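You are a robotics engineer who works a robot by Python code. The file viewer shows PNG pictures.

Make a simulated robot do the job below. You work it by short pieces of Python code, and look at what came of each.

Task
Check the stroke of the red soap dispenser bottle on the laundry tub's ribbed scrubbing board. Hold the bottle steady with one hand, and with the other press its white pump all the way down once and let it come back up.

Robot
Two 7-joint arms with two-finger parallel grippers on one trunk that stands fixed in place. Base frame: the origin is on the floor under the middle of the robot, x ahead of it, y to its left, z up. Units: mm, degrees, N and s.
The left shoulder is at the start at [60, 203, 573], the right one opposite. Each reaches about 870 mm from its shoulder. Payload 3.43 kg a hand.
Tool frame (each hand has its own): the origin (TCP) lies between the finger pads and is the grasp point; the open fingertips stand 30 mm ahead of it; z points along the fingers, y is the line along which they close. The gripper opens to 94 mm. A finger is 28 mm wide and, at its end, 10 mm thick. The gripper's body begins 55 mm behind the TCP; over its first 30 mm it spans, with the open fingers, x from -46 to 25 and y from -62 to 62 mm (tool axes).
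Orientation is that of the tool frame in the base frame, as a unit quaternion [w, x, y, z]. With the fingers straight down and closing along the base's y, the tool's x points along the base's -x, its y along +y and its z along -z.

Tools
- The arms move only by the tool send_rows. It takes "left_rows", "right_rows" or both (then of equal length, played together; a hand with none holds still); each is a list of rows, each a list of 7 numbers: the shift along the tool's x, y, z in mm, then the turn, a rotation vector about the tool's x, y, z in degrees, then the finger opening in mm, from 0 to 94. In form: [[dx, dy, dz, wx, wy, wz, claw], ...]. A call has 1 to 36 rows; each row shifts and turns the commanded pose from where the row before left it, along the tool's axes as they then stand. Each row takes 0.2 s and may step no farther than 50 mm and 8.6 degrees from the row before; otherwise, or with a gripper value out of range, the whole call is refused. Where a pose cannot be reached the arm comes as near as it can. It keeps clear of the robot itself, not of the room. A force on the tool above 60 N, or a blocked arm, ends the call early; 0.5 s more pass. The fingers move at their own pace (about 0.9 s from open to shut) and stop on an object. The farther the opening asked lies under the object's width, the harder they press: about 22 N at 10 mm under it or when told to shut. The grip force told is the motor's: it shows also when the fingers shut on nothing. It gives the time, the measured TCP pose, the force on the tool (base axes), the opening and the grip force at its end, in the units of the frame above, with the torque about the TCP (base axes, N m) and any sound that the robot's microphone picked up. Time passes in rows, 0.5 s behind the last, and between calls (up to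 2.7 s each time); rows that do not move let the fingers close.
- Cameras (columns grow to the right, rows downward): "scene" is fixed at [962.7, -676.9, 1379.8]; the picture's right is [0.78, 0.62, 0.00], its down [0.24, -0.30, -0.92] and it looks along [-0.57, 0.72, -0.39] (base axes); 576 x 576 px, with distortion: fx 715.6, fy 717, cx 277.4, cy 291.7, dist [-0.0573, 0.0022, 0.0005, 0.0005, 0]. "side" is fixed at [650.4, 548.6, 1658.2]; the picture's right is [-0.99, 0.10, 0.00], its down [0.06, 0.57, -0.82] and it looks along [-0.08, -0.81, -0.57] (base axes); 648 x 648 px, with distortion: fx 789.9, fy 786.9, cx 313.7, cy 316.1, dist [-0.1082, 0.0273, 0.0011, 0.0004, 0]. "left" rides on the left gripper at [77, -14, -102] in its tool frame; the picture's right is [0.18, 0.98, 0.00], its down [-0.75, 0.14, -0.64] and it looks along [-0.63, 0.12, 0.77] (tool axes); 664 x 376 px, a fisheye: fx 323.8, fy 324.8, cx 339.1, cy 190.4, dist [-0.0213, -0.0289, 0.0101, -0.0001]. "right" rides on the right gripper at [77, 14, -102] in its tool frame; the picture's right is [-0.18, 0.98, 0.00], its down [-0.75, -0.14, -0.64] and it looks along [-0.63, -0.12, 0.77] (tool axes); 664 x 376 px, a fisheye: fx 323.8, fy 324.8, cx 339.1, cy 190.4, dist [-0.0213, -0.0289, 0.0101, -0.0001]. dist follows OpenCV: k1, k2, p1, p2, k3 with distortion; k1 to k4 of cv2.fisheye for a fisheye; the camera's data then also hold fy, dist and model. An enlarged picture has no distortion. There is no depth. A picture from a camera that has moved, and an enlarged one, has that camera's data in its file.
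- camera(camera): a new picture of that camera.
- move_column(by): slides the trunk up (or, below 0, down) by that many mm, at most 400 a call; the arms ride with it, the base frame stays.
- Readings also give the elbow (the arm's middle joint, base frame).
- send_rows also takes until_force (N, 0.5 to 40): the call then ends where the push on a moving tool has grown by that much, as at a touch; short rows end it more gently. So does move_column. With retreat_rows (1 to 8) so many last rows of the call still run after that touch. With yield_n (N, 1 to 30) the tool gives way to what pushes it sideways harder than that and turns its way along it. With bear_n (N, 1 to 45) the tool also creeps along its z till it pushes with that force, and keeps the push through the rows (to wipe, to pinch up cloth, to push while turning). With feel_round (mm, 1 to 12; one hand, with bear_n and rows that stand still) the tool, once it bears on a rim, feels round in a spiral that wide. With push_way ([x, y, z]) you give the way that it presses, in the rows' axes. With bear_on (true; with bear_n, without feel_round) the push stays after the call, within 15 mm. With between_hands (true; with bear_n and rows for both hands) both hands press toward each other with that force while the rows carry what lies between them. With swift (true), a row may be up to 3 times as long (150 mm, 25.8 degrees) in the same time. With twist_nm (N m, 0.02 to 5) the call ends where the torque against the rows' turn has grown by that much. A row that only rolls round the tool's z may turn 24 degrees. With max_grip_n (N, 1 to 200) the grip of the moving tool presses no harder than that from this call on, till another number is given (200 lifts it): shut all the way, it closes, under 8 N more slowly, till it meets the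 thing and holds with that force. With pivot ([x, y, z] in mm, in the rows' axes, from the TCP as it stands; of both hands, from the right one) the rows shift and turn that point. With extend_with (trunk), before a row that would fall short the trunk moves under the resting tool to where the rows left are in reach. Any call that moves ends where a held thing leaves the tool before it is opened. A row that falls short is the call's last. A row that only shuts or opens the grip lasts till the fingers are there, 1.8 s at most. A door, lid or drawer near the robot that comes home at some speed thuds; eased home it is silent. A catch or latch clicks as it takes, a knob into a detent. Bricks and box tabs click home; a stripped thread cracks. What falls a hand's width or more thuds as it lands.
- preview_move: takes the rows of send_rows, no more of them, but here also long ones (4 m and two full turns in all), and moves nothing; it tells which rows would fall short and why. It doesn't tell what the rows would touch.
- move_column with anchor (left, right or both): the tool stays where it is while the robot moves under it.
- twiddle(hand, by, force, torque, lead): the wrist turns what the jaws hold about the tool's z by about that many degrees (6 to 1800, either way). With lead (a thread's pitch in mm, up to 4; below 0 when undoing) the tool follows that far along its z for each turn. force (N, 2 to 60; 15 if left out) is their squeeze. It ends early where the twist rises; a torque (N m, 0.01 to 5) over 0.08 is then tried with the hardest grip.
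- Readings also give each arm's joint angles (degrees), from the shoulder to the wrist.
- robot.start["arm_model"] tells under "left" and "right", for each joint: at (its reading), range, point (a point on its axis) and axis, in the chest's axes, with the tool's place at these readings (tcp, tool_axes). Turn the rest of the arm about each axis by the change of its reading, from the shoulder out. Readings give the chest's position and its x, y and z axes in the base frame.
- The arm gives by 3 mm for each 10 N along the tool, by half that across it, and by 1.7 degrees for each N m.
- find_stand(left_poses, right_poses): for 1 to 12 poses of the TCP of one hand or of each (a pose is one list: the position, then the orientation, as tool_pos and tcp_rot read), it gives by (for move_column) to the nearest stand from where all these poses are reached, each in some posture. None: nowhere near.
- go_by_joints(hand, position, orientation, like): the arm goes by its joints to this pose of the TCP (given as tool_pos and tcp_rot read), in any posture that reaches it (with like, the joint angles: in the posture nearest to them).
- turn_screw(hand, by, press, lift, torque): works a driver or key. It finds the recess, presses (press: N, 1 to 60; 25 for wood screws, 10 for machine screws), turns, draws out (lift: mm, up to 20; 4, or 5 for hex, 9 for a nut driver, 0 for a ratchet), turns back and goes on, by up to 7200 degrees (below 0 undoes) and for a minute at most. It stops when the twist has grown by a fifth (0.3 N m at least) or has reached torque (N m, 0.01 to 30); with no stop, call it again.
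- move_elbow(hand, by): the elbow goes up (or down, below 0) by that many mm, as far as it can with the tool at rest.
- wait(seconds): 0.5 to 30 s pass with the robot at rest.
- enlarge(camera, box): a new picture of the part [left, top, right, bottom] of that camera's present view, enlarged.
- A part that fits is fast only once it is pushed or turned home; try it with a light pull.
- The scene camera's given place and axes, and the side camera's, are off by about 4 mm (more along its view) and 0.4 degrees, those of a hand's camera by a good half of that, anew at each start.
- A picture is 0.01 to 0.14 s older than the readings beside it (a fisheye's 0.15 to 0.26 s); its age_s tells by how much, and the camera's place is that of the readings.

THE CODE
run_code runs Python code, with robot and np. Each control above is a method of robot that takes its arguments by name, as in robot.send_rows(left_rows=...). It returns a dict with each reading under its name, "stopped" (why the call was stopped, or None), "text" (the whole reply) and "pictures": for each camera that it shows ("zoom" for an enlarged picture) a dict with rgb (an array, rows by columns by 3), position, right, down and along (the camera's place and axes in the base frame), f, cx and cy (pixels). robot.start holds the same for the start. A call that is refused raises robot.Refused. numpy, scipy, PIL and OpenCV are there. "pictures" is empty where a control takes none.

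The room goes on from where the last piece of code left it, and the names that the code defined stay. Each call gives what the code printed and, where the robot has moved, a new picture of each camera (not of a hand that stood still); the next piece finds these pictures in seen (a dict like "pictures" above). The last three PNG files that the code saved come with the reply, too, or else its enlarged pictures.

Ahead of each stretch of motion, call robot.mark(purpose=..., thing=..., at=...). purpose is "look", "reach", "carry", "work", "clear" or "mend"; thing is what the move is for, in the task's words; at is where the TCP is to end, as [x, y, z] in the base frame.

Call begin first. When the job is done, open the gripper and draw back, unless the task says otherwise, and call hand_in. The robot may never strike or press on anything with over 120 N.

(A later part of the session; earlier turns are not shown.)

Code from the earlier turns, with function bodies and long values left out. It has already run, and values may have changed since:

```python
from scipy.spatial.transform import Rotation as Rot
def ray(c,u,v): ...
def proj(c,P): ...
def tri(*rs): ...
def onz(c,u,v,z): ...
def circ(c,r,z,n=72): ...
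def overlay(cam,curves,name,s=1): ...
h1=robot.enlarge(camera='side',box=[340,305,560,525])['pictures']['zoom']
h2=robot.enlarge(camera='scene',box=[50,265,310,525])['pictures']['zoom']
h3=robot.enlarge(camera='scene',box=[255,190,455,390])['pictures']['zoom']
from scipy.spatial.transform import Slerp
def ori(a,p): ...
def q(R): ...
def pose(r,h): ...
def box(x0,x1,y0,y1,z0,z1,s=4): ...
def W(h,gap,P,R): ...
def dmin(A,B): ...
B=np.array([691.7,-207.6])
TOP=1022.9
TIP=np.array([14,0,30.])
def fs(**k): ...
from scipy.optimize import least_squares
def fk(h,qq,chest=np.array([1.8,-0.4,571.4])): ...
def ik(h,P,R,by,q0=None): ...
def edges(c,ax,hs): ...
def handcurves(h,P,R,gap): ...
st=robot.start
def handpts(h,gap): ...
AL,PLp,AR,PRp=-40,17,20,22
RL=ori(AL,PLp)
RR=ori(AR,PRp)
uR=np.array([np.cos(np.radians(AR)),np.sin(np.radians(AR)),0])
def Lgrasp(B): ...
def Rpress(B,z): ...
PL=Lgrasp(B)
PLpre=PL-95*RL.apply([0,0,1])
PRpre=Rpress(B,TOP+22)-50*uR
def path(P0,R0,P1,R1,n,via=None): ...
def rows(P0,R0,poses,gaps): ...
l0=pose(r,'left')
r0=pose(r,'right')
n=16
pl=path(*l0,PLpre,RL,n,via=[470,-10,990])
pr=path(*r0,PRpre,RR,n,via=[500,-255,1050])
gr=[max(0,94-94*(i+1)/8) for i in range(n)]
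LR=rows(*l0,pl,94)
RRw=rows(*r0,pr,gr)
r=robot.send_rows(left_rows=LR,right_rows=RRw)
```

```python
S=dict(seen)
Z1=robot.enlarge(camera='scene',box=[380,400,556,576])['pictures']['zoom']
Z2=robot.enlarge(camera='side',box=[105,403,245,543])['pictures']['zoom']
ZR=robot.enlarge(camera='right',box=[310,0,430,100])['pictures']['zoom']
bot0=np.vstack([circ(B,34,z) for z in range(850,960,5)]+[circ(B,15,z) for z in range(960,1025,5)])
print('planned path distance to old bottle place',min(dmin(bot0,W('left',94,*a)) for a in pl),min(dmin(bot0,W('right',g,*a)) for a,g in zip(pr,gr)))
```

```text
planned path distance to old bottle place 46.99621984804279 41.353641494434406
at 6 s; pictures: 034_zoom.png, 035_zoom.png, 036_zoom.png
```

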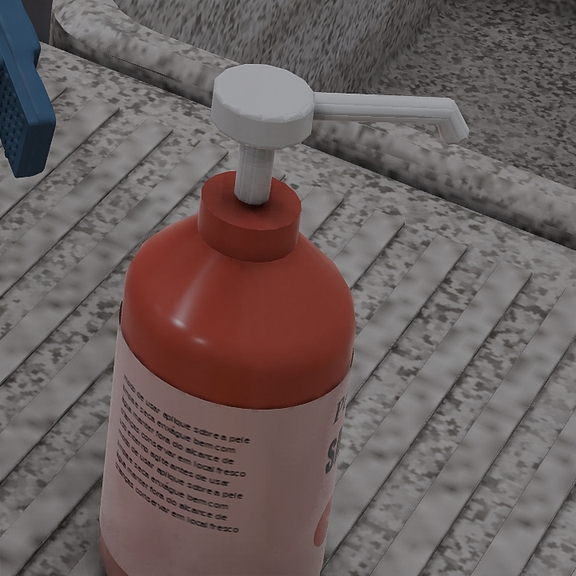

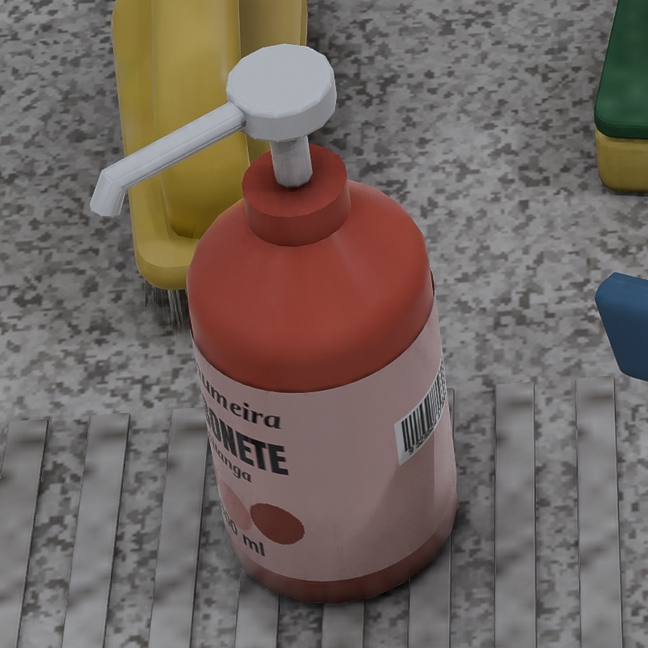

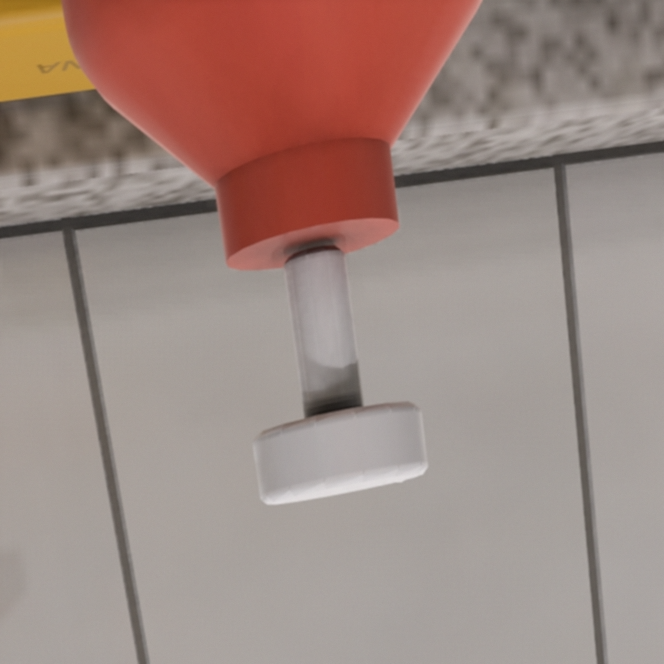

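```python
ZL=robot.enlarge(camera='left',box=[340,0,580,240])['pictures']['zoom']
for n,a,b,c in [('top',(263,93),(280,79),(346,484)),('stembase',(252,197),(295,179),(314,251)),('nozzle',(458,139),(105,211),None)]:
    P,e=tri(ray(Z1,*a),ray(Z2,*b));print(n,P.round(1),e)
    if c: print('   with right cam',tri(ray(Z1,*a),ray(Z2,*b),ray(ZR,*c)))
C=tri(ray(Z1,263,93),ray(Z2,280,79))[0]
cur=[circ(C,14,1023),circ(C,14,1012),circ(C,14,988),circ(C,14,976),circ(C,33,950),circ(C,33,926),circ(C,33,860)]
overlay(ZL,cur,'a.png');overlay(ZR,cur,'b.png');overlay(Z2,cur,'c.png')
```

```text
top [ 756.9 -154.9 1022.5] [1.7, 1.7]
   with right cam (array([ 756.26523515, -152.67560781, 1023.67370749]), [2.9, 1.6, 2.2])
stembase [ 756.8 -154.   987.3] [1.8, 1.8]
   with right cam (array([ 756.49798869, -152.50718122,  988.38299837]), [2.6, 1.8, 1.8])
nozzle [ 801.4 -123.9 1009.7] [2.2, 2.2]
at 6 s; pictures: a.png, b.png, c.png
```

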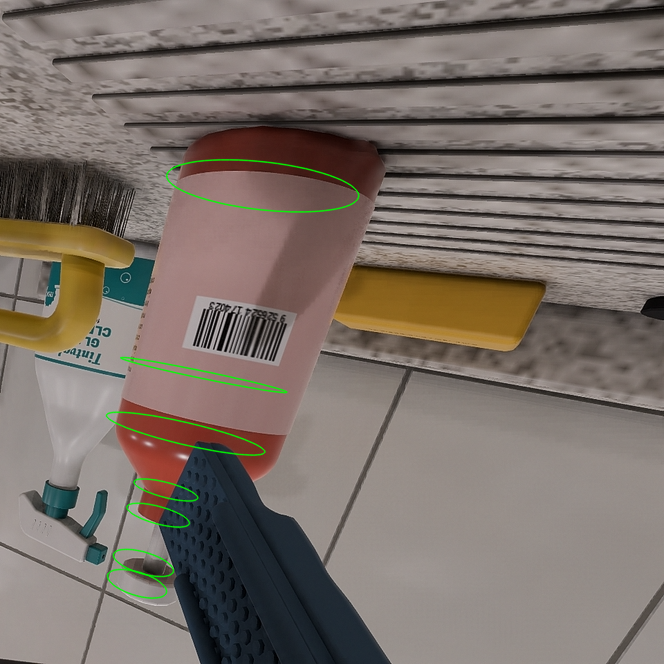

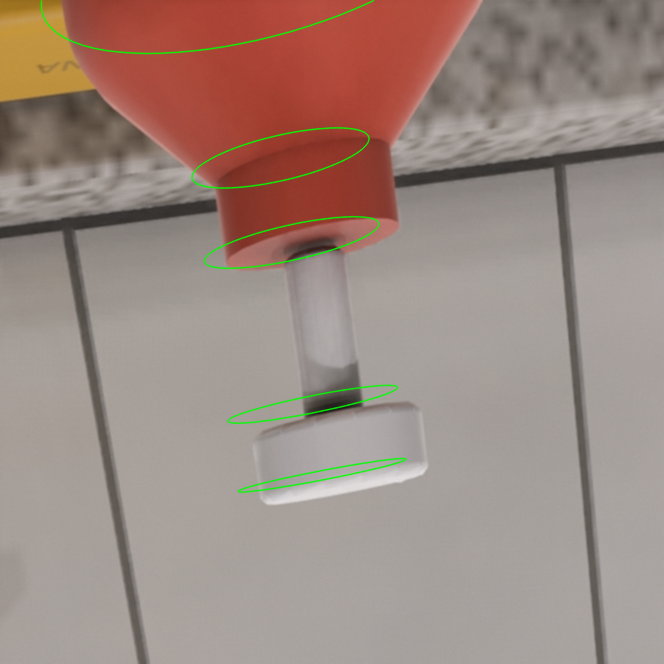

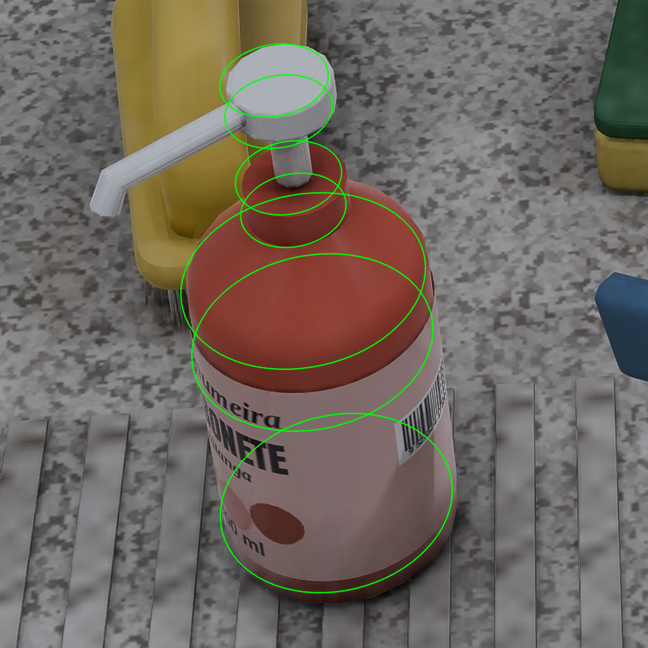

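```python
def fitaxis(obs,x0):
    # obs: (cam,u,v,radius key,weight): silhouette rays tangent to a vertical cylinder
    def f(x):
        out=[]
        for c,u,v,k,w in obs:
            o,d=ray(c,u,v);d2=d[:2]/np.linalg.norm(d[:2]);e=x[:2]-o[:2]
            out.append(w*(abs(d2[0]*e[1]-d2[1]*e[0])-(x[2] if k=='b' else x[3])))
        return np.array(out)
    s=least_squares(f,x0);return s.x.round(1),s.fun.round(1)
obs=[(ZL,178,180,'b',1),(ZL,374,203,'b',1),(ZL,122,398,'b',1),(ZL,287,434,'b',1),
     (ZR,221,225,'c',1),(ZR,394,180,'c',1),(ZR,256,465,'c',1),(ZR,425,435,'c',1),
     (Z2,243,200,'c',.5),(Z2,349,195,'c',.5),(Z2,196,355,'b',.5),(Z2,441,340,'b',.5),
     (Z1,199,215,'c',.4),(Z1,300,222,'c',.4),(Z1,116,350,'b',.4),(Z1,348,385,'b',.4)]
x,e=fitaxis(obs,[756,-152,33,14]);print(x,e)
B=x[:2].copy()
def zat(c,u,v,xy,rad=0):
    o,d=ray(c,u,v);t=(np.linalg.norm(xy-o[:2])-rad)/np.linalg.norm(d[:2]);return (o+t*d)[2].round(1)
print('right cam: top',zat(ZR,346,486,B),'head underside',zat(ZR,338,412,B,14),'collar top',zat(ZR,313,244,B))
print('left cam: label top',zat(ZL,205,421,B,33),'base',zat(ZL,283,127,B,31),'label bottom',zat(ZL,275,173,B,33))
print('brush',[onz(S['side'],*p,z).round() for p,z in [((168,462),880),((135,465),880),((168,400),880),((148,445),915)]])
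SL=np.array([61.4,201.9,692.5]);SR=np.array([61.4,-203.7,692.5])
TOP=1024.5
for aL,pL,sh,zc in [(-32,14,14,935),(-35,14,14,935),(-35,12,14,938),(-38,12,15,938)]:
    R1=ori(aL,pL);P1=np.r_[B,zc]-sh*R1.apply([0,0,1]);Wl=W('left',67,P1,R1)
    print('L',aL,pL,'wrist dist',np.linalg.norm(P1-205*R1.apply([0,0,1])-SL).round(),'lowest',Wl[:,2].min().round())
    for aR,pR in [(20,12),(25,12),(25,15),(30,10)]:
        R2=ori(aR,pR);u=np.array([np.cos(np.radians(aR)),np.sin(np.radians(aR)),0]);P2=np.r_[B,TOP]+3*u-R2.apply(TIP)
        print('    R',aR,pR,np.linalg.norm(P2+[0,0,10]-205*R2.apply([0,0,1])-SR).round(),'clear',round(dmin(Wl,W('right',0,P2-[0,0,25],R2)),1))
```

```text
[ 756.8 -150.3   33.2   13.9] [-0.7  0.7 -0.9  0.9  0.8 -0.9  0.7 -0.5 -1.1  0.9 -1.3  1.  -0.1  0.1
  0.1  0.1]
right cam: top 1025.3 head underside 1015.0 collar top 988.5
left cam: label top 940.0 base 850.6 label bottom 863.0
brush [array([ 770., -228.,  880.]), array([ 815., -226.,  880.]), array([ 776., -358.,  880.]), array([ 793., -227.,  915.])]
L -32 14 wrist dist 640.0 lowest 864.0
    R 20 12 632.0 clear 7.3
    R 25 12 639.0 clear 11.0
    R 25 15 649.0 clear 14.6
    R 30 10 641.0 clear 15.8
L -35 14 wrist dist 642.0 lowest 864.0
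    R 20 12 632.0 clear 9.6
    R 25 12 639.0 clear 14.3
    R 25 15 649.0 clear 16.8
    R 30 10 641.0 clear 20.3
L -35 12 wrist dist 638.0 lowest 862.0
    R 20 12 632.0 clear 11.2
    R 25 12 639.0 clear 16.4
    R 25 15 649.0 clear 18.9
    R 30 10 641.0 clear 20.8
L -38 12 wrist dist 640.0 lowest 862.0
    R 20 12 632.0 clear 14.6
    R 25 12 639.0 clear 20.9
    R 25 15 649.0 clear 22.7
    R 30 10 641.0 clear 21.4
at 6 s; pictures: none, as the robot has not moved
```

```python
TOP=1025.0
AL,PLp,AR,PRp=-38,13,25,12
RL=ori(AL,PLp);RR=ori(AR,PRp)
uR=np.array([np.cos(np.radians(AR)),np.sin(np.radians(AR)),0])
def Lgrasp(B): return np.array([B[0],B[1],937])-14*RL.apply([0,0,1])
def Rpress(B,z): return np.array([B[0],B[1],z])+3*uR-RR.apply(TIP)
PL=Lgrasp(B);PLpre=PL-65*RL.apply([0,0,1]);PRpre=Rpress(B,TOP+15)-35*uR
def bottle(B): return np.vstack([circ(B,33.5,z) for z in range(850,956,4)]+[circ(B,33-(z-952)*.8,z) for z in range(956,976,4)]+[circ(B,14,z) for z in range(976,1027,4)])
bot=bottle(B)
l0=pose(r,'left');r0=pose(r,'right');n=7
pl=path(*l0,PLpre,RL,n,via=[655,-100,962]);pr=path(*r0,PRpre,RR,n,via=[660,-203,1068])
print('hands',[round(dmin(W('left',94,*a),W('right',0,*b))) for a,b in zip(pl,pr)])
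print('L-bottle',[round(dmin(bot,W('left',94,*a))) for a in pl],'R-bottle',[round(dmin(bot,W('right',0,*a))) for a in pr])
print('left lowest',[round(W('left',94,*a)[:,2].min()) for a in pl],W('left',94,PL,RL)[:,2].min())
print('final hands',dmin(W('left',67,PL,RL),W('right',0,Rpress(B,TOP-27),RR)))
LR=rows(*l0,pl,94);RRw=rows(*r0,pr,0)
print(robot.preview_move(left_rows=LR+rows(PLpre,RL,path(PLpre,RL,PL,RL,4)+[(PL,RL)],94),right_rows=RRw+rows(PRpre,RR,path(PRpre,RR,Rpress(B,TOP+10),RR,3)+[(Rpress(B,TOP),RR),(Rpress(B,TOP-30),RR)],0))['text'])
```

```text
hands [76, 76, 76, 73, 69, 65, 62]
L-bottle [47, 44, 41, 38, 35, 33, 32] R-bottle [109, 97, 81, 63, 45, 32, 24]
left lowest [893, 891, 889, 886, 883, 880, 878] 863.4000797357828
final hands 18.507240709823904
every row is in reach
at 6 s; pictures: scene, side
```

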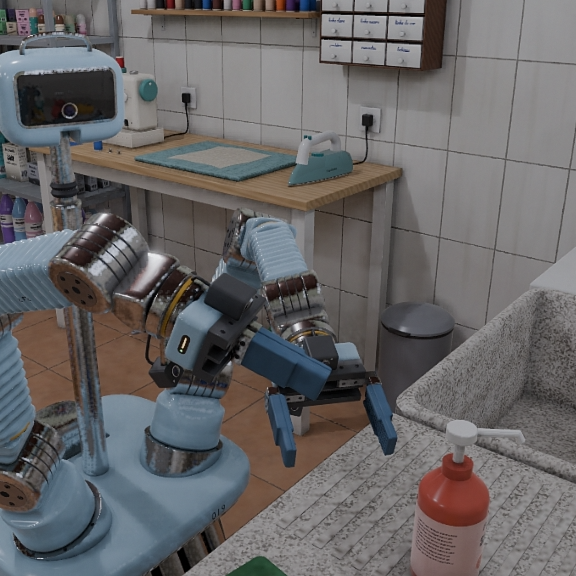

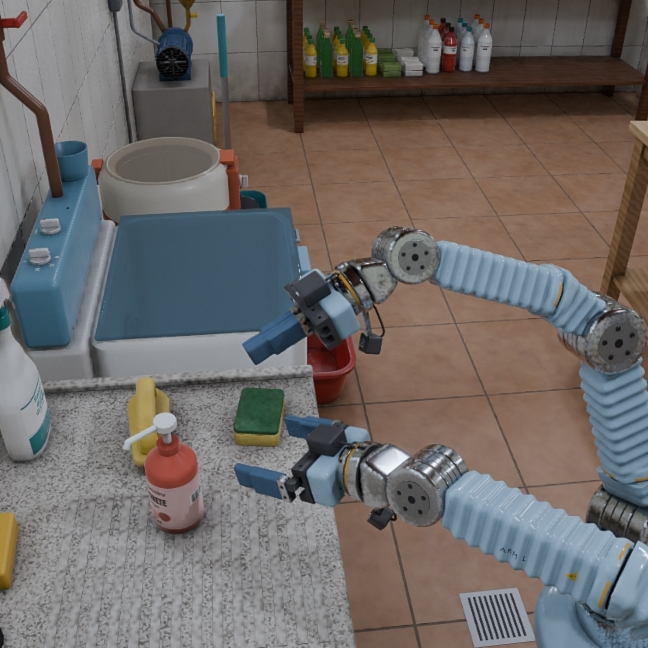

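```python
robot.mark(purpose='reach',thing='red soap dispenser bottle (left hand) and its white pump (right hand)',at=[float(v) for v in PLpre])
r=robot.send_rows(left_rows=LR,right_rows=RRw);print(r['text'])
print(PLpre,q(RL),PRpre,q(RR))
```

```text
t: 8.9
left_tool_pos: [694.3, -101.4, 955.6]
left_tcp_rot: [0.589, 0.258, 0.738, -0.205]
left_wrist_force: [0.7, 0.4, 0.7]
left_torque: [0.01, 0.0, -0.03]
left_finger_gap: 94.0
left_grasp_force: 0.1
left_joint angles: [-19.7, 37.2, 19.0, 64.7, -26.5, 14.9, -1.0]
left_elbow: [275.4, 203.5, 959.5]
right_tool_pos: [702.4, -174.5, 1060.9]
right_tcp_rot: [0.613, -0.169, 0.76, 0.138]
right_wrist_force: [0.1, -0.7, 0.6]
right_torque: [0.05, 0.04, -0.04]
right_finger_gap: 0.0
right_grasp_force: 17.4
right_joint angles: [-18.9, 23.0, -13.5, 54.3, 25.6, 35.2, -40.1]
right_elbow: [220.2, -263.5, 990.6]
left joints allow a turn about the tool's z of: [200.0, -240.0]
right joints allow a turn about the tool's z of: [230.0, -170.0]
trunk travel left (down, up): [-248.0, 2.0]
chest position: [2.9, -0.7, 691.2]
chest axes: [[1.0, 0.0, -0.0029], [0.0, 1.0, 0.0006], [0.0029, -0.0006, 1.0]]
[ 696.14268697 -102.90931318  954.77113329] [0.5885991525233283, 0.25479229328955744, 0.7399705497195012, -0.20267094137267733] [ 703.84111497 -174.99513365 1059.93141713] [0.6144029849811113, -0.16820517187130257, 0.7587244991198222, 0.13620986248220276]
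at 9 s; pictures: scene, right, left, side
```

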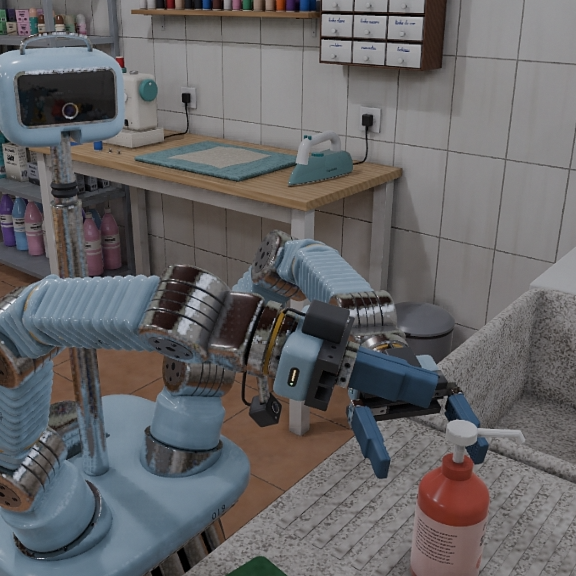

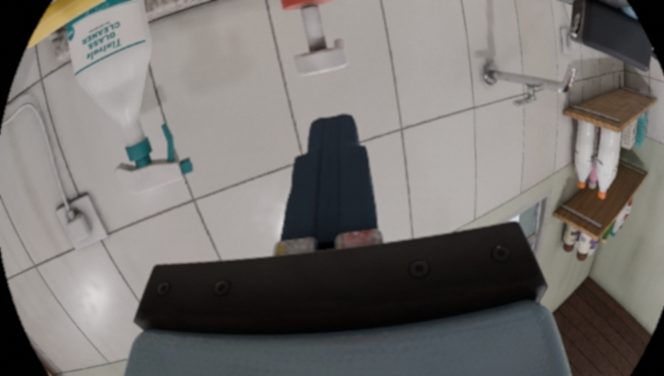

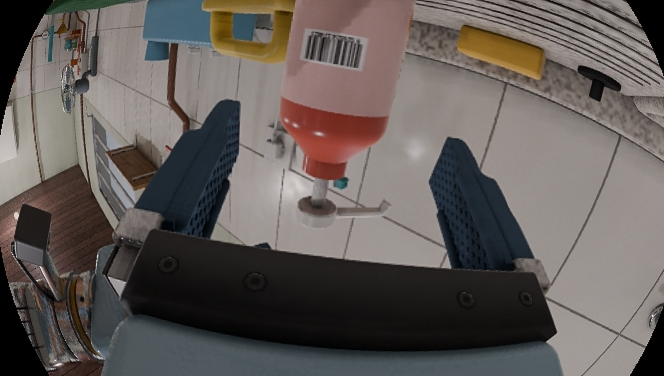

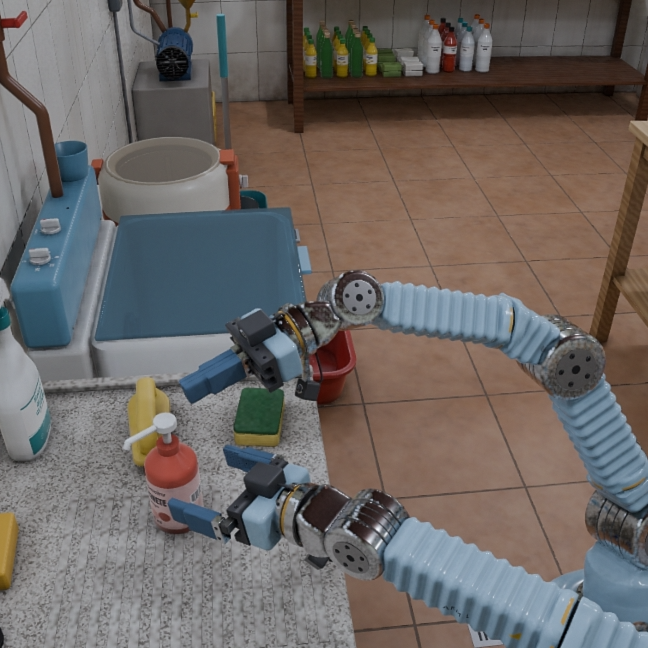

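```python
ZL=robot.enlarge(camera='left',box=[200,0,480,280])['pictures']['zoom']
ZR=robot.enlarge(camera='right',box=[240,0,410,170])['pictures']['zoom']
cur=[circ(B,14,1025),circ(B,14,1015),circ(B,14,988.5),circ(B,14,977),circ(B,33.2,940),circ(B,33.2,900)]
l0=pose(r,'left');r0=pose(r,'right')
overlay(ZL,cur+handcurves('left',*l0,94)[12:36],'a.png',1.4);overlay(ZR,cur+handcurves('right',*r0,0)[12:36],'b.png',1.4)
```

```text
at 9 s; pictures: a.png, b.png
```

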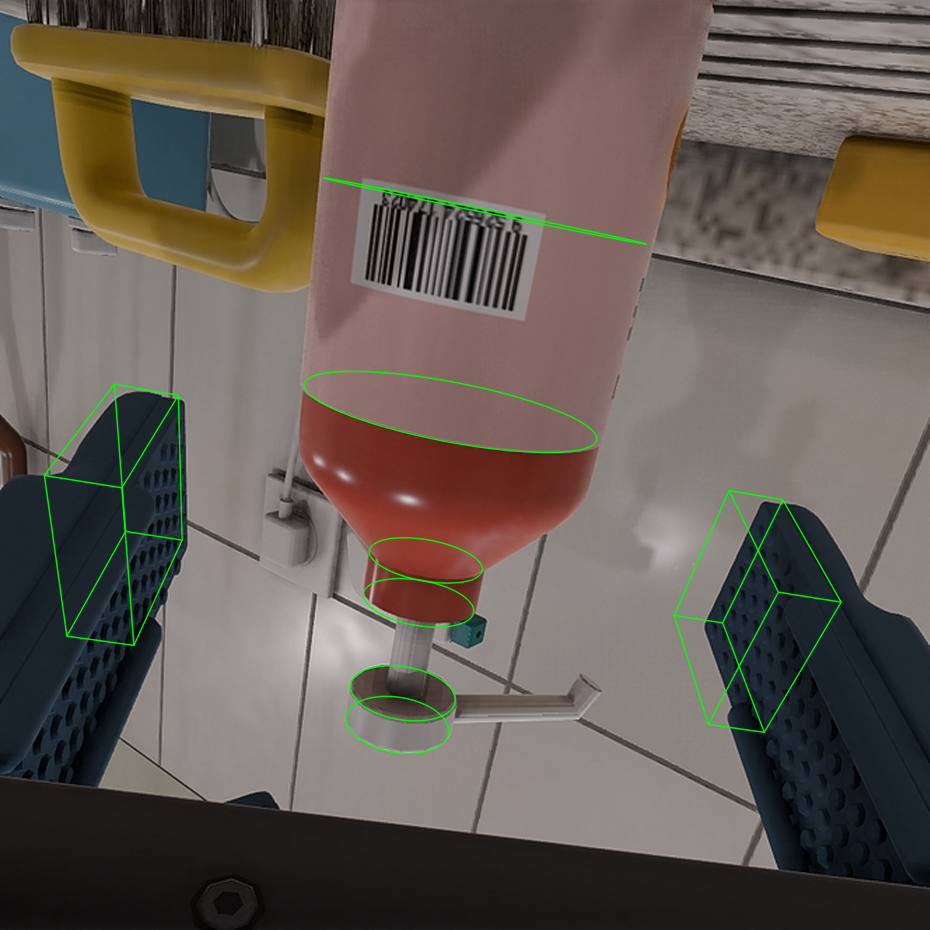

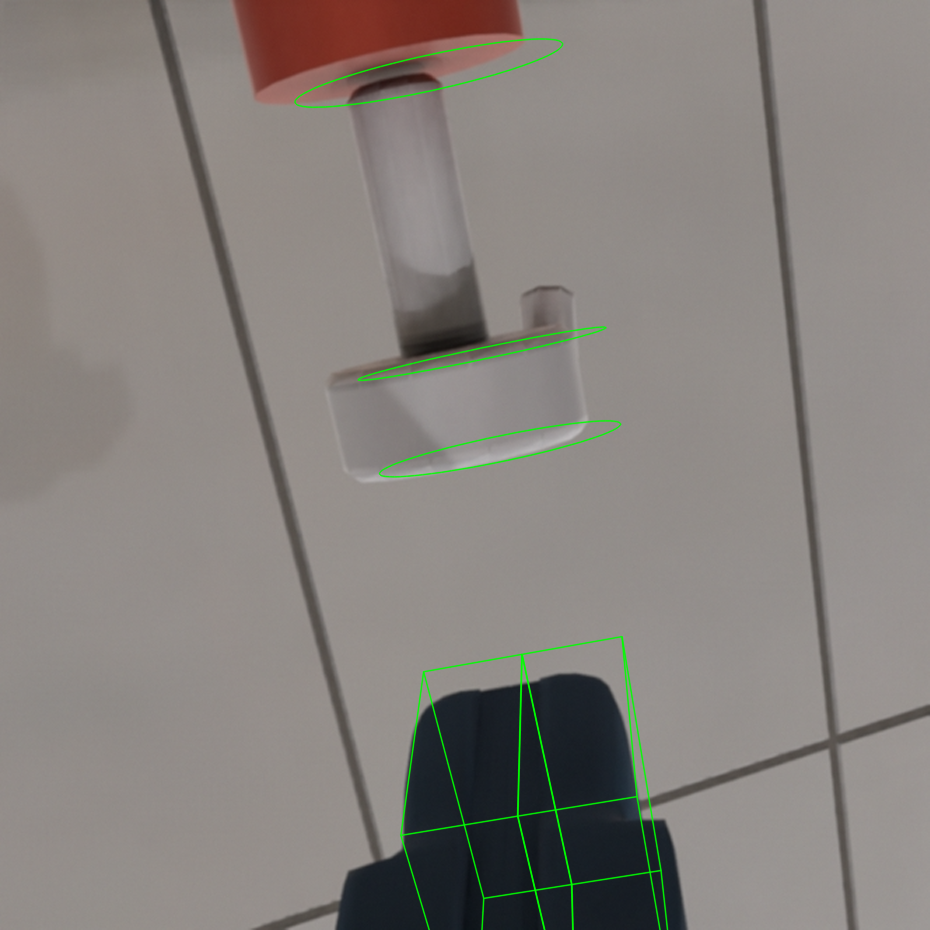

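```python
BL=B-1.7*RL.apply([0,1,0])[:2]
PL=Lgrasp(BL)
pl=path(*l0,PL,RL,6)+[(PL,RL)]*2
rw=rows(*l0,pl,[94,94,94,92,88,84,80,50])
robot.mark(purpose='reach',thing='red soap dispenser bottle',at=[float(v) for v in PL])
r=robot.send_rows(left_rows=rw,max_grip_n=20);print(r['text']);print(PL)
```

```text
t: 12.3
left_tool_pos: [746.8, -140.9, 941.1]
left_tcp_rot: [0.587, 0.254, 0.742, -0.202]
left_wrist_force: [-0.1, 0.1, 0.5]
left_mean force: [-0.22, -0.31, -0.02]
left_torque: [-0.03, -0.02, -0.03]
left_finger_gap: 66.6
left_grasp_force: 22.1
left_joint angles: [-23.4, 52.7, 20.7, 41.0, -26.9, 23.3, -5.7]
left_elbow: [326.4, 142.6, 907.1]
right_tool_pos: [702.4, -174.7, 1060.8]
right_tcp_rot: [0.612, -0.168, 0.76, 0.138]
right_wrist_force: [0.8, -0.5, 0.2]
right_mean force: [-0.05, 0.06, 0.06]
right_torque: [0.0, -0.02, -0.03]
right_finger_gap: 0.0
right_grasp_force: 17.1
right_joint angles: [-18.9, 23.0, -13.5, 54.3, 25.6, 35.2, -40.1]
right_elbow: [218.3, -263.0, 989.2]
left joints allow a turn about the tool's z of: [180.0, -210.0]
trunk travel left (down, up): [-248.0, 2.0]
chest position: [3.0, -0.9, 691.2]
chest axes: [[1.0, 0.0, -0.0031], [0.0, 1.0, 0.0009], [0.0031, -0.0009, 1.0]]
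[ 745.00397825 -143.24126872  940.14931476]
at 12 s; pictures: scene, left, side
```

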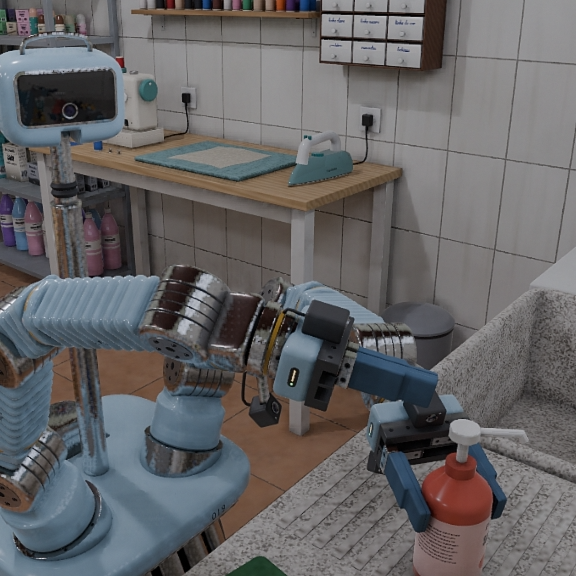

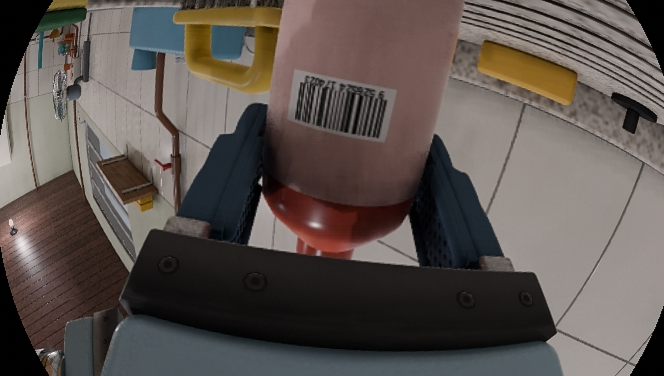

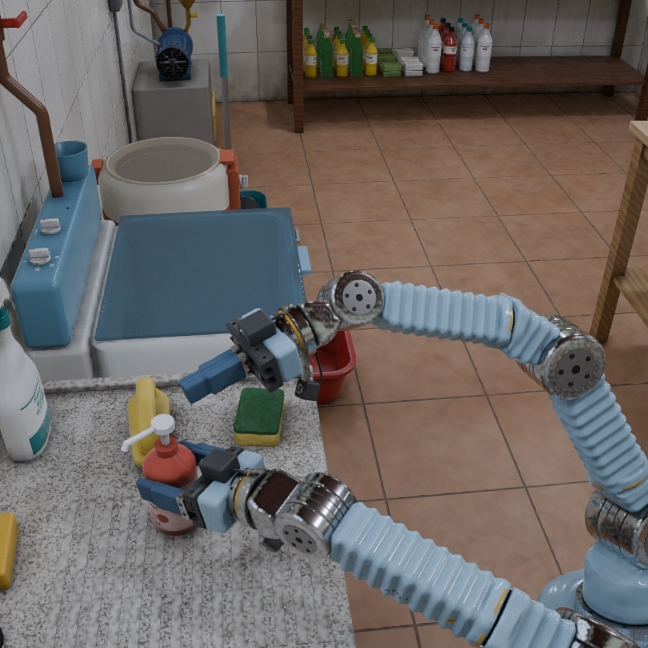

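```python
Z1=robot.enlarge(camera='scene',box=[390,350,550,510])['pictures']['zoom']
Z2=robot.enlarge(camera='side',box=[110,360,240,490])['pictures']['zoom']
ZR=robot.enlarge(camera='right',box=[240,0,410,170])['pictures']['zoom']
r0=pose(r,'right')
cur=[circ(B,14,1025),circ(B,14,1015),circ(B,14,988.5),circ(B,14,977)]+handcurves('right',*r0,0)[12:36]
overlay(Z1,cur,'a.png',1.5);overlay(Z2,cur,'b.png',1.5);overlay(ZR,cur,'c.png',1.4)
```

```text
at 12 s; pictures: a.png, b.png, c.png
```

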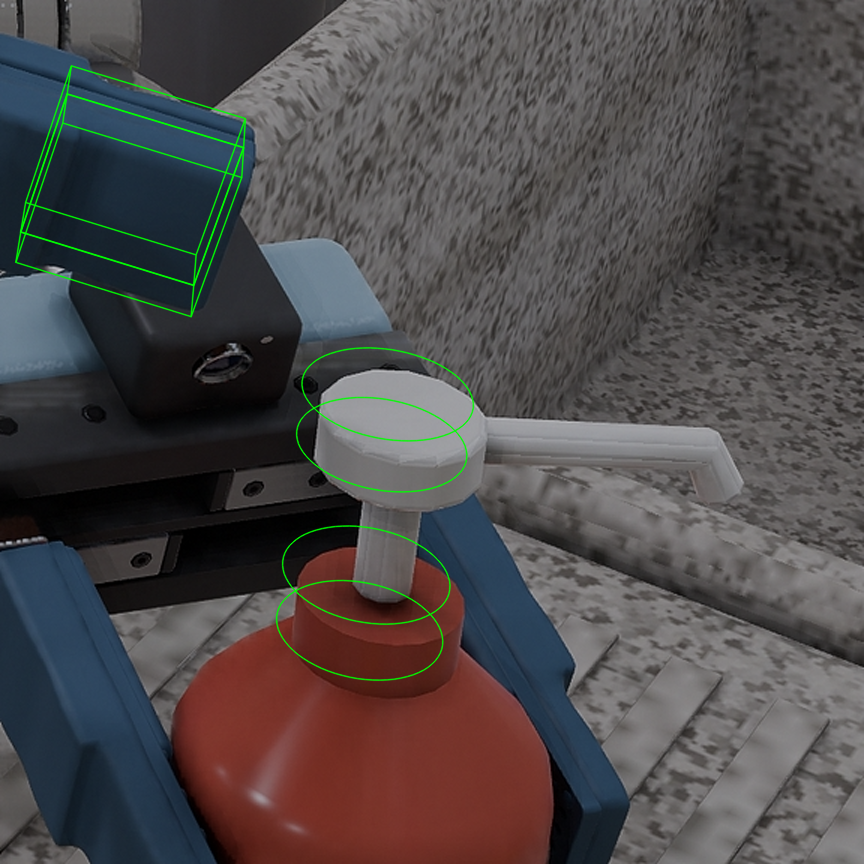

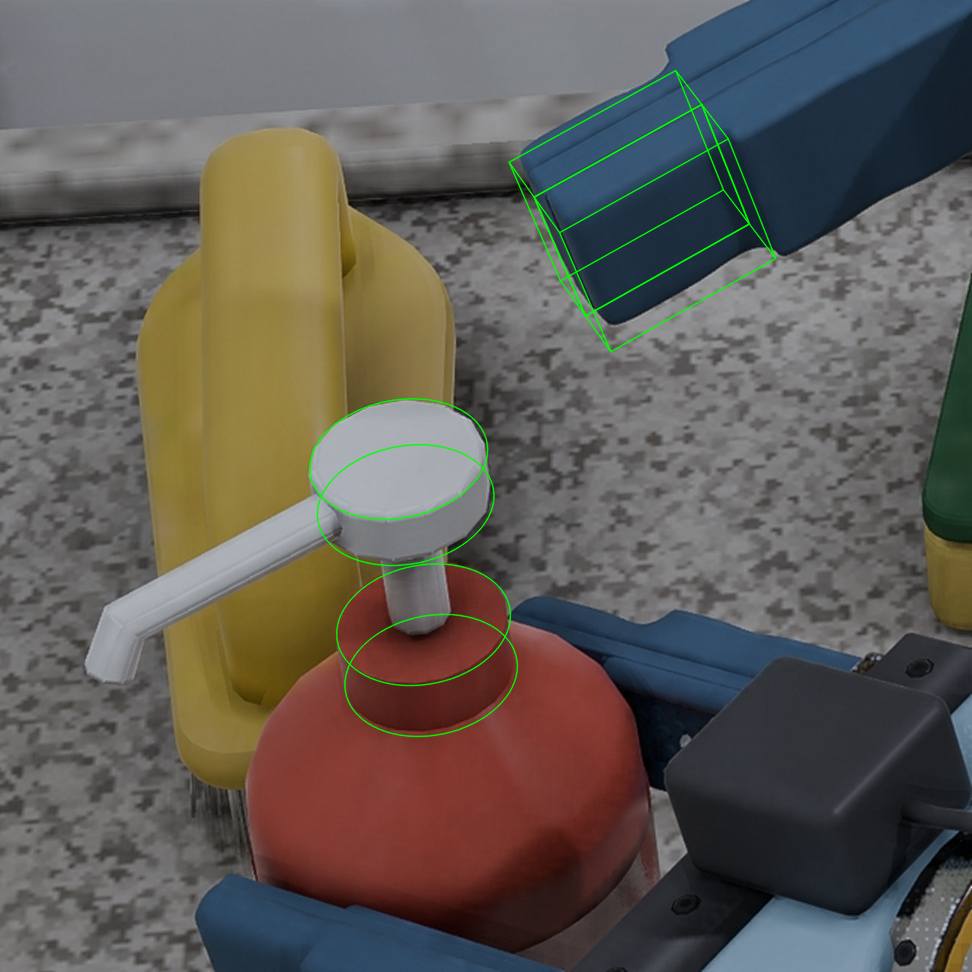

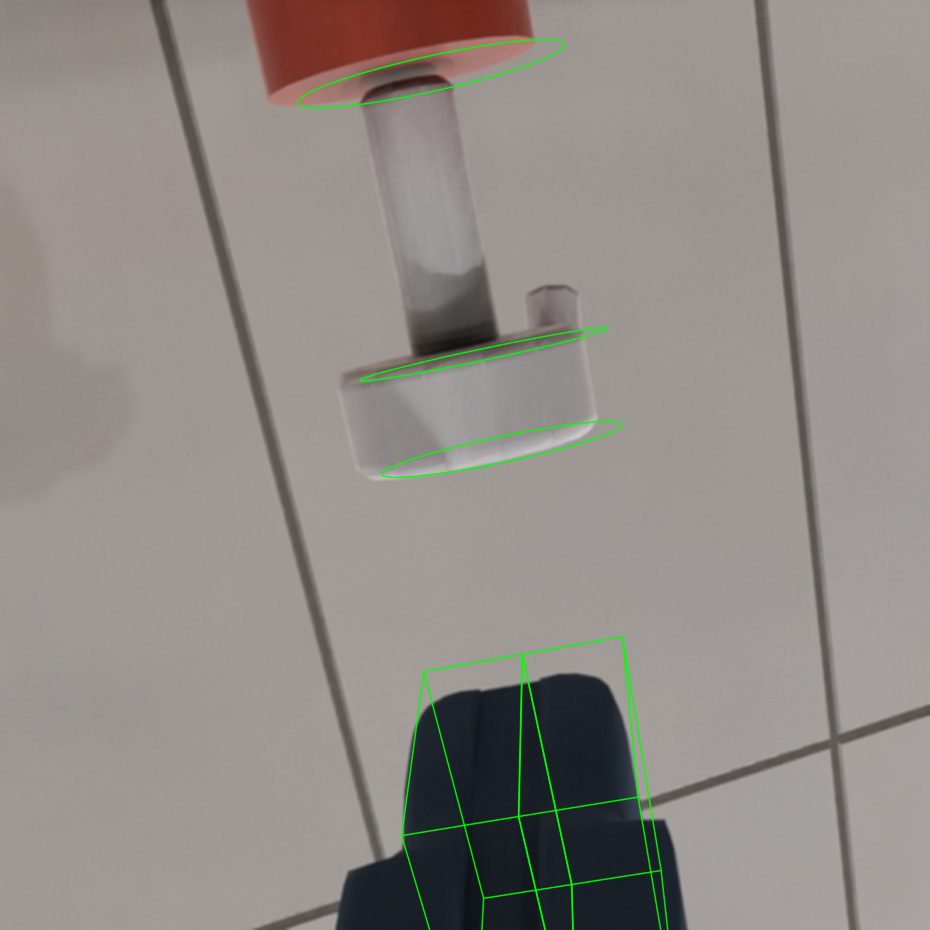

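```python
BR=B+(-2.0*RR.apply([0,1,0])+2.0*uR)[:2]
Pa=Rpress(BR,TOP+3)
pr=path(*r0,Pa,RR,5,via=Pa+[0,0,11]-4*uR)
robot.mark(purpose='reach',thing='white pump',at=[float(v) for v in Pa])
r=robot.send_rows(right_rows=rows(*r0,pr,0));print(r['text']);print(Pa)
r0=pose(r,'right')
if np.linalg.norm(r['right_wrist_force'])<3 and np.linalg.norm(r0[0]-Pa)<4:
    Pb=Rpress(BR,TOP-14)
    robot.mark(purpose='work',thing='white pump',at=[float(v) for v in Pb])
    pr=[(r0[0]+(Pb-r0[0])*(i+1)/6,RR) for i in range(6)]
    r=robot.send_rows(right_rows=rows(*r0,pr,0),until_force=30);print(r['text']);print(Pb)
ZR=robot.enlarge(camera='right',box=[240,0,410,170])['pictures']['zoom']
Z1=robot.enlarge(camera='scene',box=[390,370,550,530])['pictures']['zoom']
```

```text
t: 13.6
left_tool_pos: [746.7, -140.9, 941.1]
left_tcp_rot: [0.587, 0.255, 0.741, -0.202]
left_wrist_force: [-0.1, -0.2, -0.4]
left_torque: [0.04, 0.01, 0.05]
left_finger_gap: 66.6
left_grasp_force: 22.2
left_joint angles: [-23.5, 52.7, 20.6, 41.1, -27.0, 23.3, -5.6]
left_elbow: [322.3, 141.5, 907.1]
right_tool_pos: [738.7, -161.4, 1048.6]
right_tcp_rot: [0.616, -0.169, 0.757, 0.138]
right_wrist_force: [0.3, 0.8, -0.8]
right_torque: [-0.03, 0.0, 0.03]
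right_finger_gap: 0.0
right_grasp_force: 17.3
right_joint angles: [-17.0, 30.8, -12.6, 45.1, 26.5, 36.2, -39.7]
right_elbow: [259.0, -247.9, 970.8]
right joints allow a turn about the tool's z of: [220.0, -160.0]
trunk travel left (down, up): [-248.0, 2.0]
chest position: [2.2, -0.9, 691.0]
chest axes: [[1.0, 0.0, -0.0033], [0.0, 1.0, 0.0008], [0.0033, -0.0008, 1.0]]
[ 738.21973962 -161.17087354 1047.93141713]
t: 15.4
left_tool_pos: [746.6, -141.0, 941.0]
left_tcp_rot: [0.587, 0.254, 0.742, -0.201]
left_wrist_force: [0.1, -1.2, 0.8]
left_torque: [0.08, -0.02, 0.0]
left_finger_gap: 66.6
left_grasp_force: 21.7
left_joint angles: [-23.4, 52.8, 20.6, 41.0, -27.0, 23.3, -5.7]
left_elbow: [326.4, 146.2, 906.2]
right_tool_pos: [736.8, -160.4, 1034.0]
right_tcp_rot: [0.618, -0.169, 0.756, 0.131]
right_wrist_force: [0.1, 0.8, 7.1]
right_torque: [0.07, -0.19, -0.04]
right_finger_gap: 0.0
right_grasp_force: 17.7
right_joint angles: [-16.8, 28.8, -11.4, 51.2, 27.0, 31.6, -42.3]
right_elbow: [251.7, -255.5, 974.0]
right joints allow a turn about the tool's z of: [230.0, -160.0]
trunk travel left (down, up): [-248.0, 2.0]
chest position: [1.8, -0.8, 691.1]
chest axes: [[1.0, 0.0, -0.0027], [0.0, 1.0, 0.0007], [0.0027, -0.0007, 1.0]]
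[ 738.21973962 -161.17087354 1030.93141713]
at 15 s; pictures: scene, right, side, 051_zoom.png, 052_zoom.png
```

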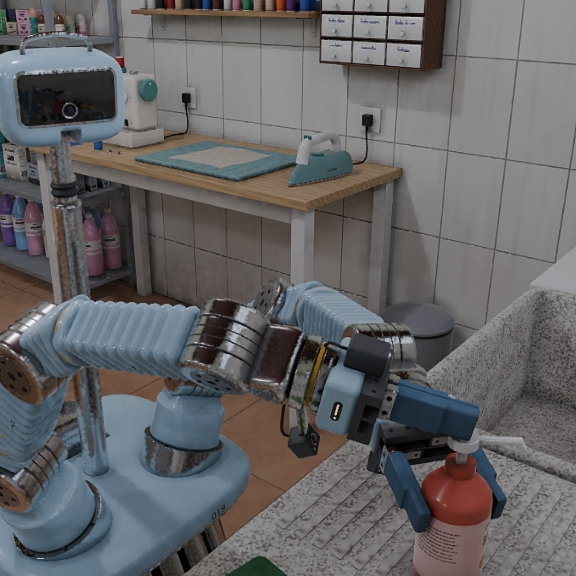

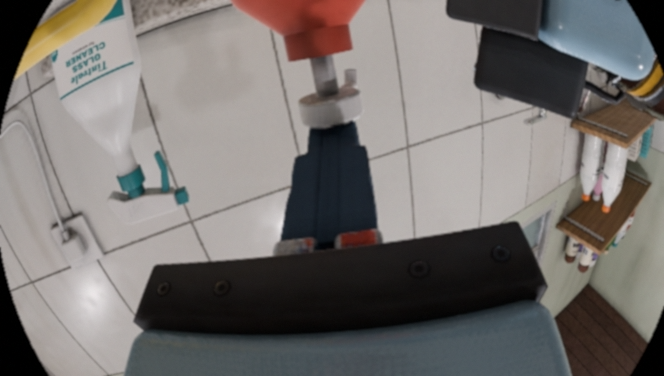

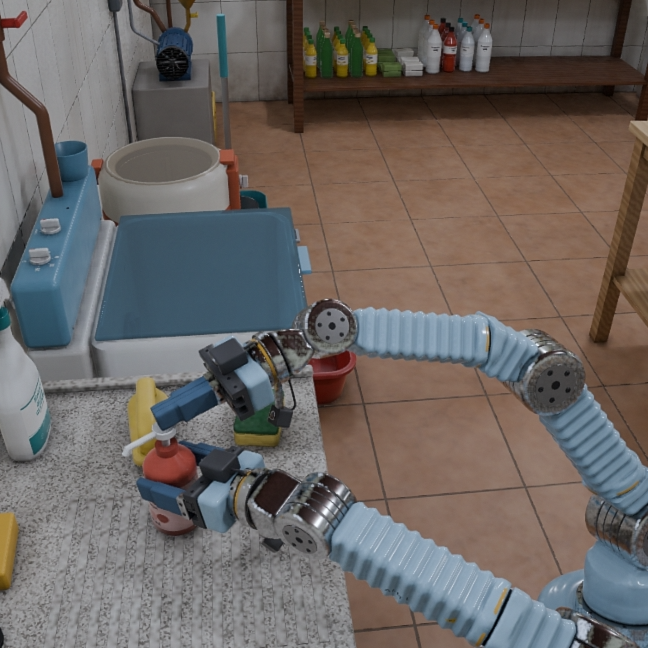

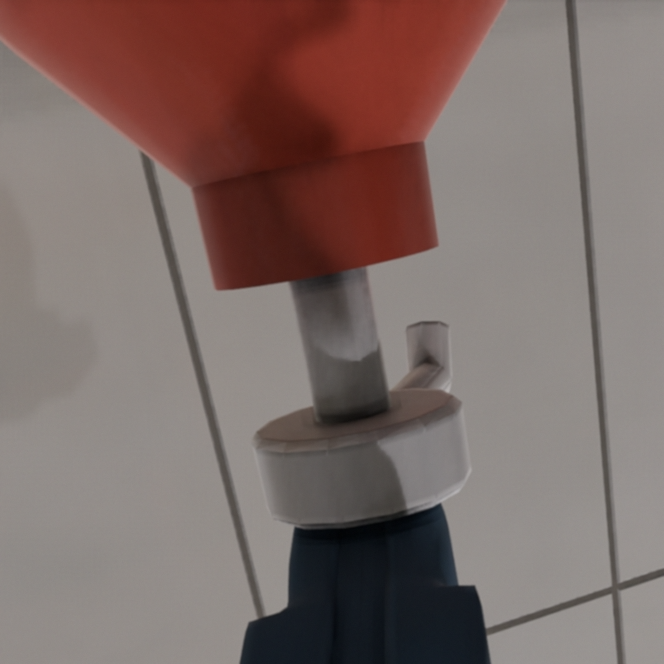

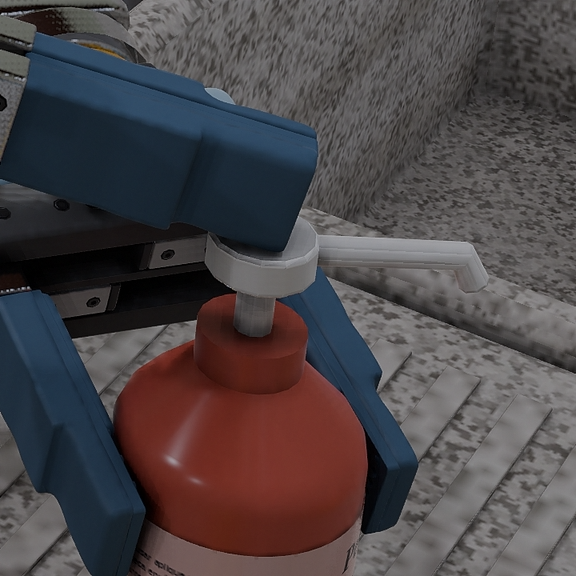

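```python
r0=pose(r,'right')
d=r0[1].inv().apply([0,0,-2.0])
robot.mark(purpose='work',thing='white pump',at=[float(v) for v in r0[0]+[0,0,-20]])
r=robot.send_rows(right_rows=[[*map(float,d),0,0,0,0]]*14,until_force=16);print(r['text'])
ZR=robot.enlarge(camera='right',box=[240,0,410,170])['pictures']['zoom']
Z1=robot.enlarge(camera='scene',box=[390,370,550,530])['pictures']['zoom']
```

```text
t: 17.6
left_tool_pos: [746.6, -141.0, 941.0]
left_tcp_rot: [0.588, 0.255, 0.741, -0.202]
left_wrist_force: [-1.1, -1.0, 0.4]
left_torque: [0.0, -0.09, 0.06]
left_finger_gap: 66.3
left_grasp_force: 22.2
left_joint angles: [-23.4, 52.8, 20.5, 41.0, -27.0, 23.1, -5.6]
left_elbow: [326.4, 146.2, 906.2]
right_tool_pos: [734.1, -161.0, 1031.1]
right_tcp_rot: [0.633, -0.165, 0.744, 0.138]
right_wrist_force: [0.0, -0.2, 8.8]
right_torque: [0.08, -0.17, -0.02]
right_finger_gap: 0.0
right_grasp_force: 17.1
right_joint angles: [-14.6, 26.9, -7.8, 55.7, 29.8, 27.4, -46.6]
right_elbow: [244.4, -264.0, 976.7]
right joints allow a turn about the tool's z of: [230.0, -170.0]
trunk travel left (down, up): [-247.0, 3.0]
chest position: [2.1, -1.0, 690.8]
chest axes: [[1.0, 0.0, -0.0022], [0.0, 1.0, 0.0007], [0.0022, -0.0007, 1.0]]
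stopped in row 8 (right hand): the force on the tool changed by as much as was asked; the commanded pose now lies on the row's line, as far along as the tool got
at 18 s; pictures: scene, side, 055_zoom.png, 056_zoom.png
```

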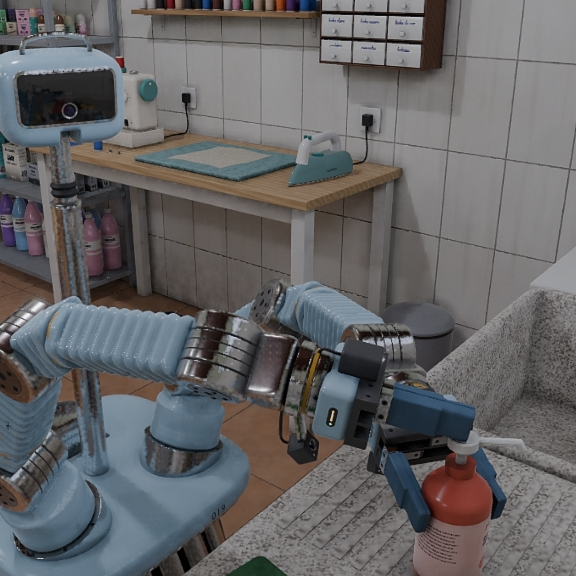

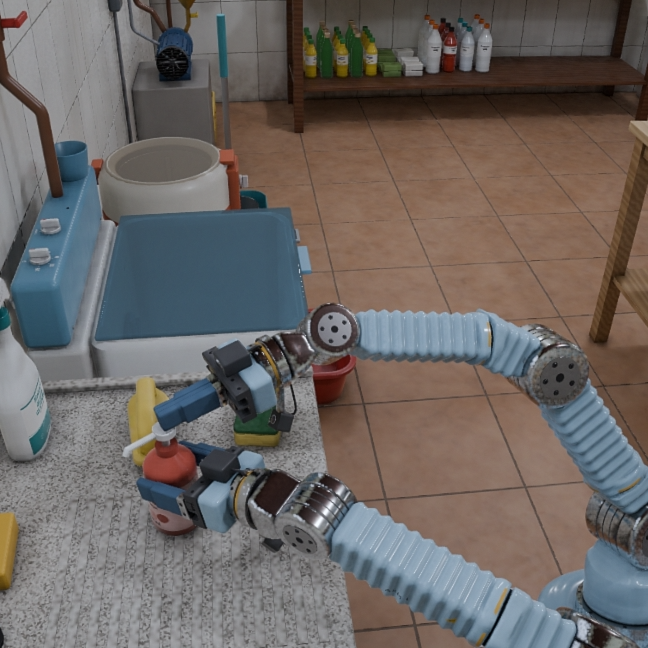

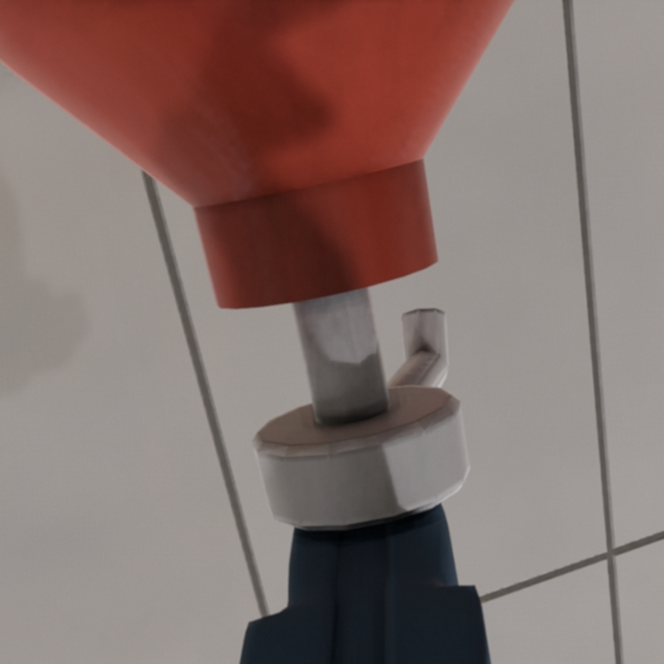

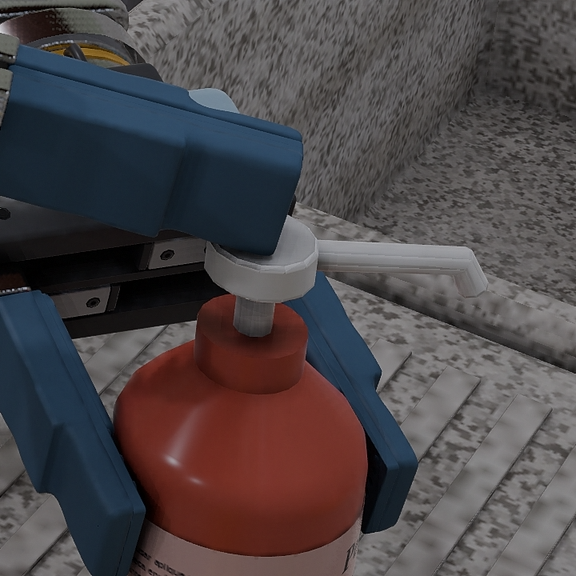

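```python
def headz(Z,show=False):
    # height of the nozzle tube's upper edge in the scene zoom
    g=Z['rgb'].astype(float).mean(2)
    return g
Zprev=Z1
r0=pose(r,'right')
d=r0[1].inv().apply(np.array([0,0,-1.5])+0.25*uR)
robot.mark(purpose='work',thing='white pump',at=[float(v) for v in r0[0]+[0,0,-9]])
r=robot.send_rows(right_rows=[[*map(float,d),0,0,0,0]]*6+[[0]*7]*2,until_force=32);print(r['text'])
ZR=robot.enlarge(camera='right',box=[240,0,410,170])['pictures']['zoom']
Z1=robot.enlarge(camera='scene',box=[390,370,550,530])['pictures']['zoom']
```

```text
t: 19.3
left_tool_pos: [746.6, -140.9, 941.0]
left_tcp_rot: [0.588, 0.255, 0.74, -0.203]
left_wrist_force: [0.7, -1.9, 1.7]
left_mean force: [0.65, -1.16, 1.62]
left_torque: [0.07, -0.07, 0.0]
left_finger_gap: 66.3
left_grasp_force: 21.7
left_joint angles: [-23.4, 53.0, 20.7, 40.8, -27.0, 23.2, -5.8]
left_elbow: [329.5, 143.3, 903.5]
right_tool_pos: [736.0, -161.9, 1027.6]
right_tcp_rot: [0.636, -0.165, 0.741, 0.138]
right_wrist_force: [-0.8, -0.4, 17.3]
right_mean force: [0.16, -0.14, 17.41]
right_torque: [0.16, -0.45, -0.01]
right_finger_gap: 0.0
right_grasp_force: 17.7
right_joint angles: [-13.6, 26.6, -6.3, 57.4, 31.0, 25.6, -48.6]
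right_elbow: [244.5, -265.0, 976.7]
right joints allow a turn about the tool's z of: [230.0, -170.0]
trunk travel left (down, up): [-247.0, 3.0]
chest position: [1.6, -0.9, 691.1]
chest axes: [[1.0, 0.0, -0.0014], [0.0, 1.0, 0.0006], [0.0014, -0.0006, 1.0]]
at 19 s; pictures: scene, right, side, 059_zoom.png, 060_zoom.png
```

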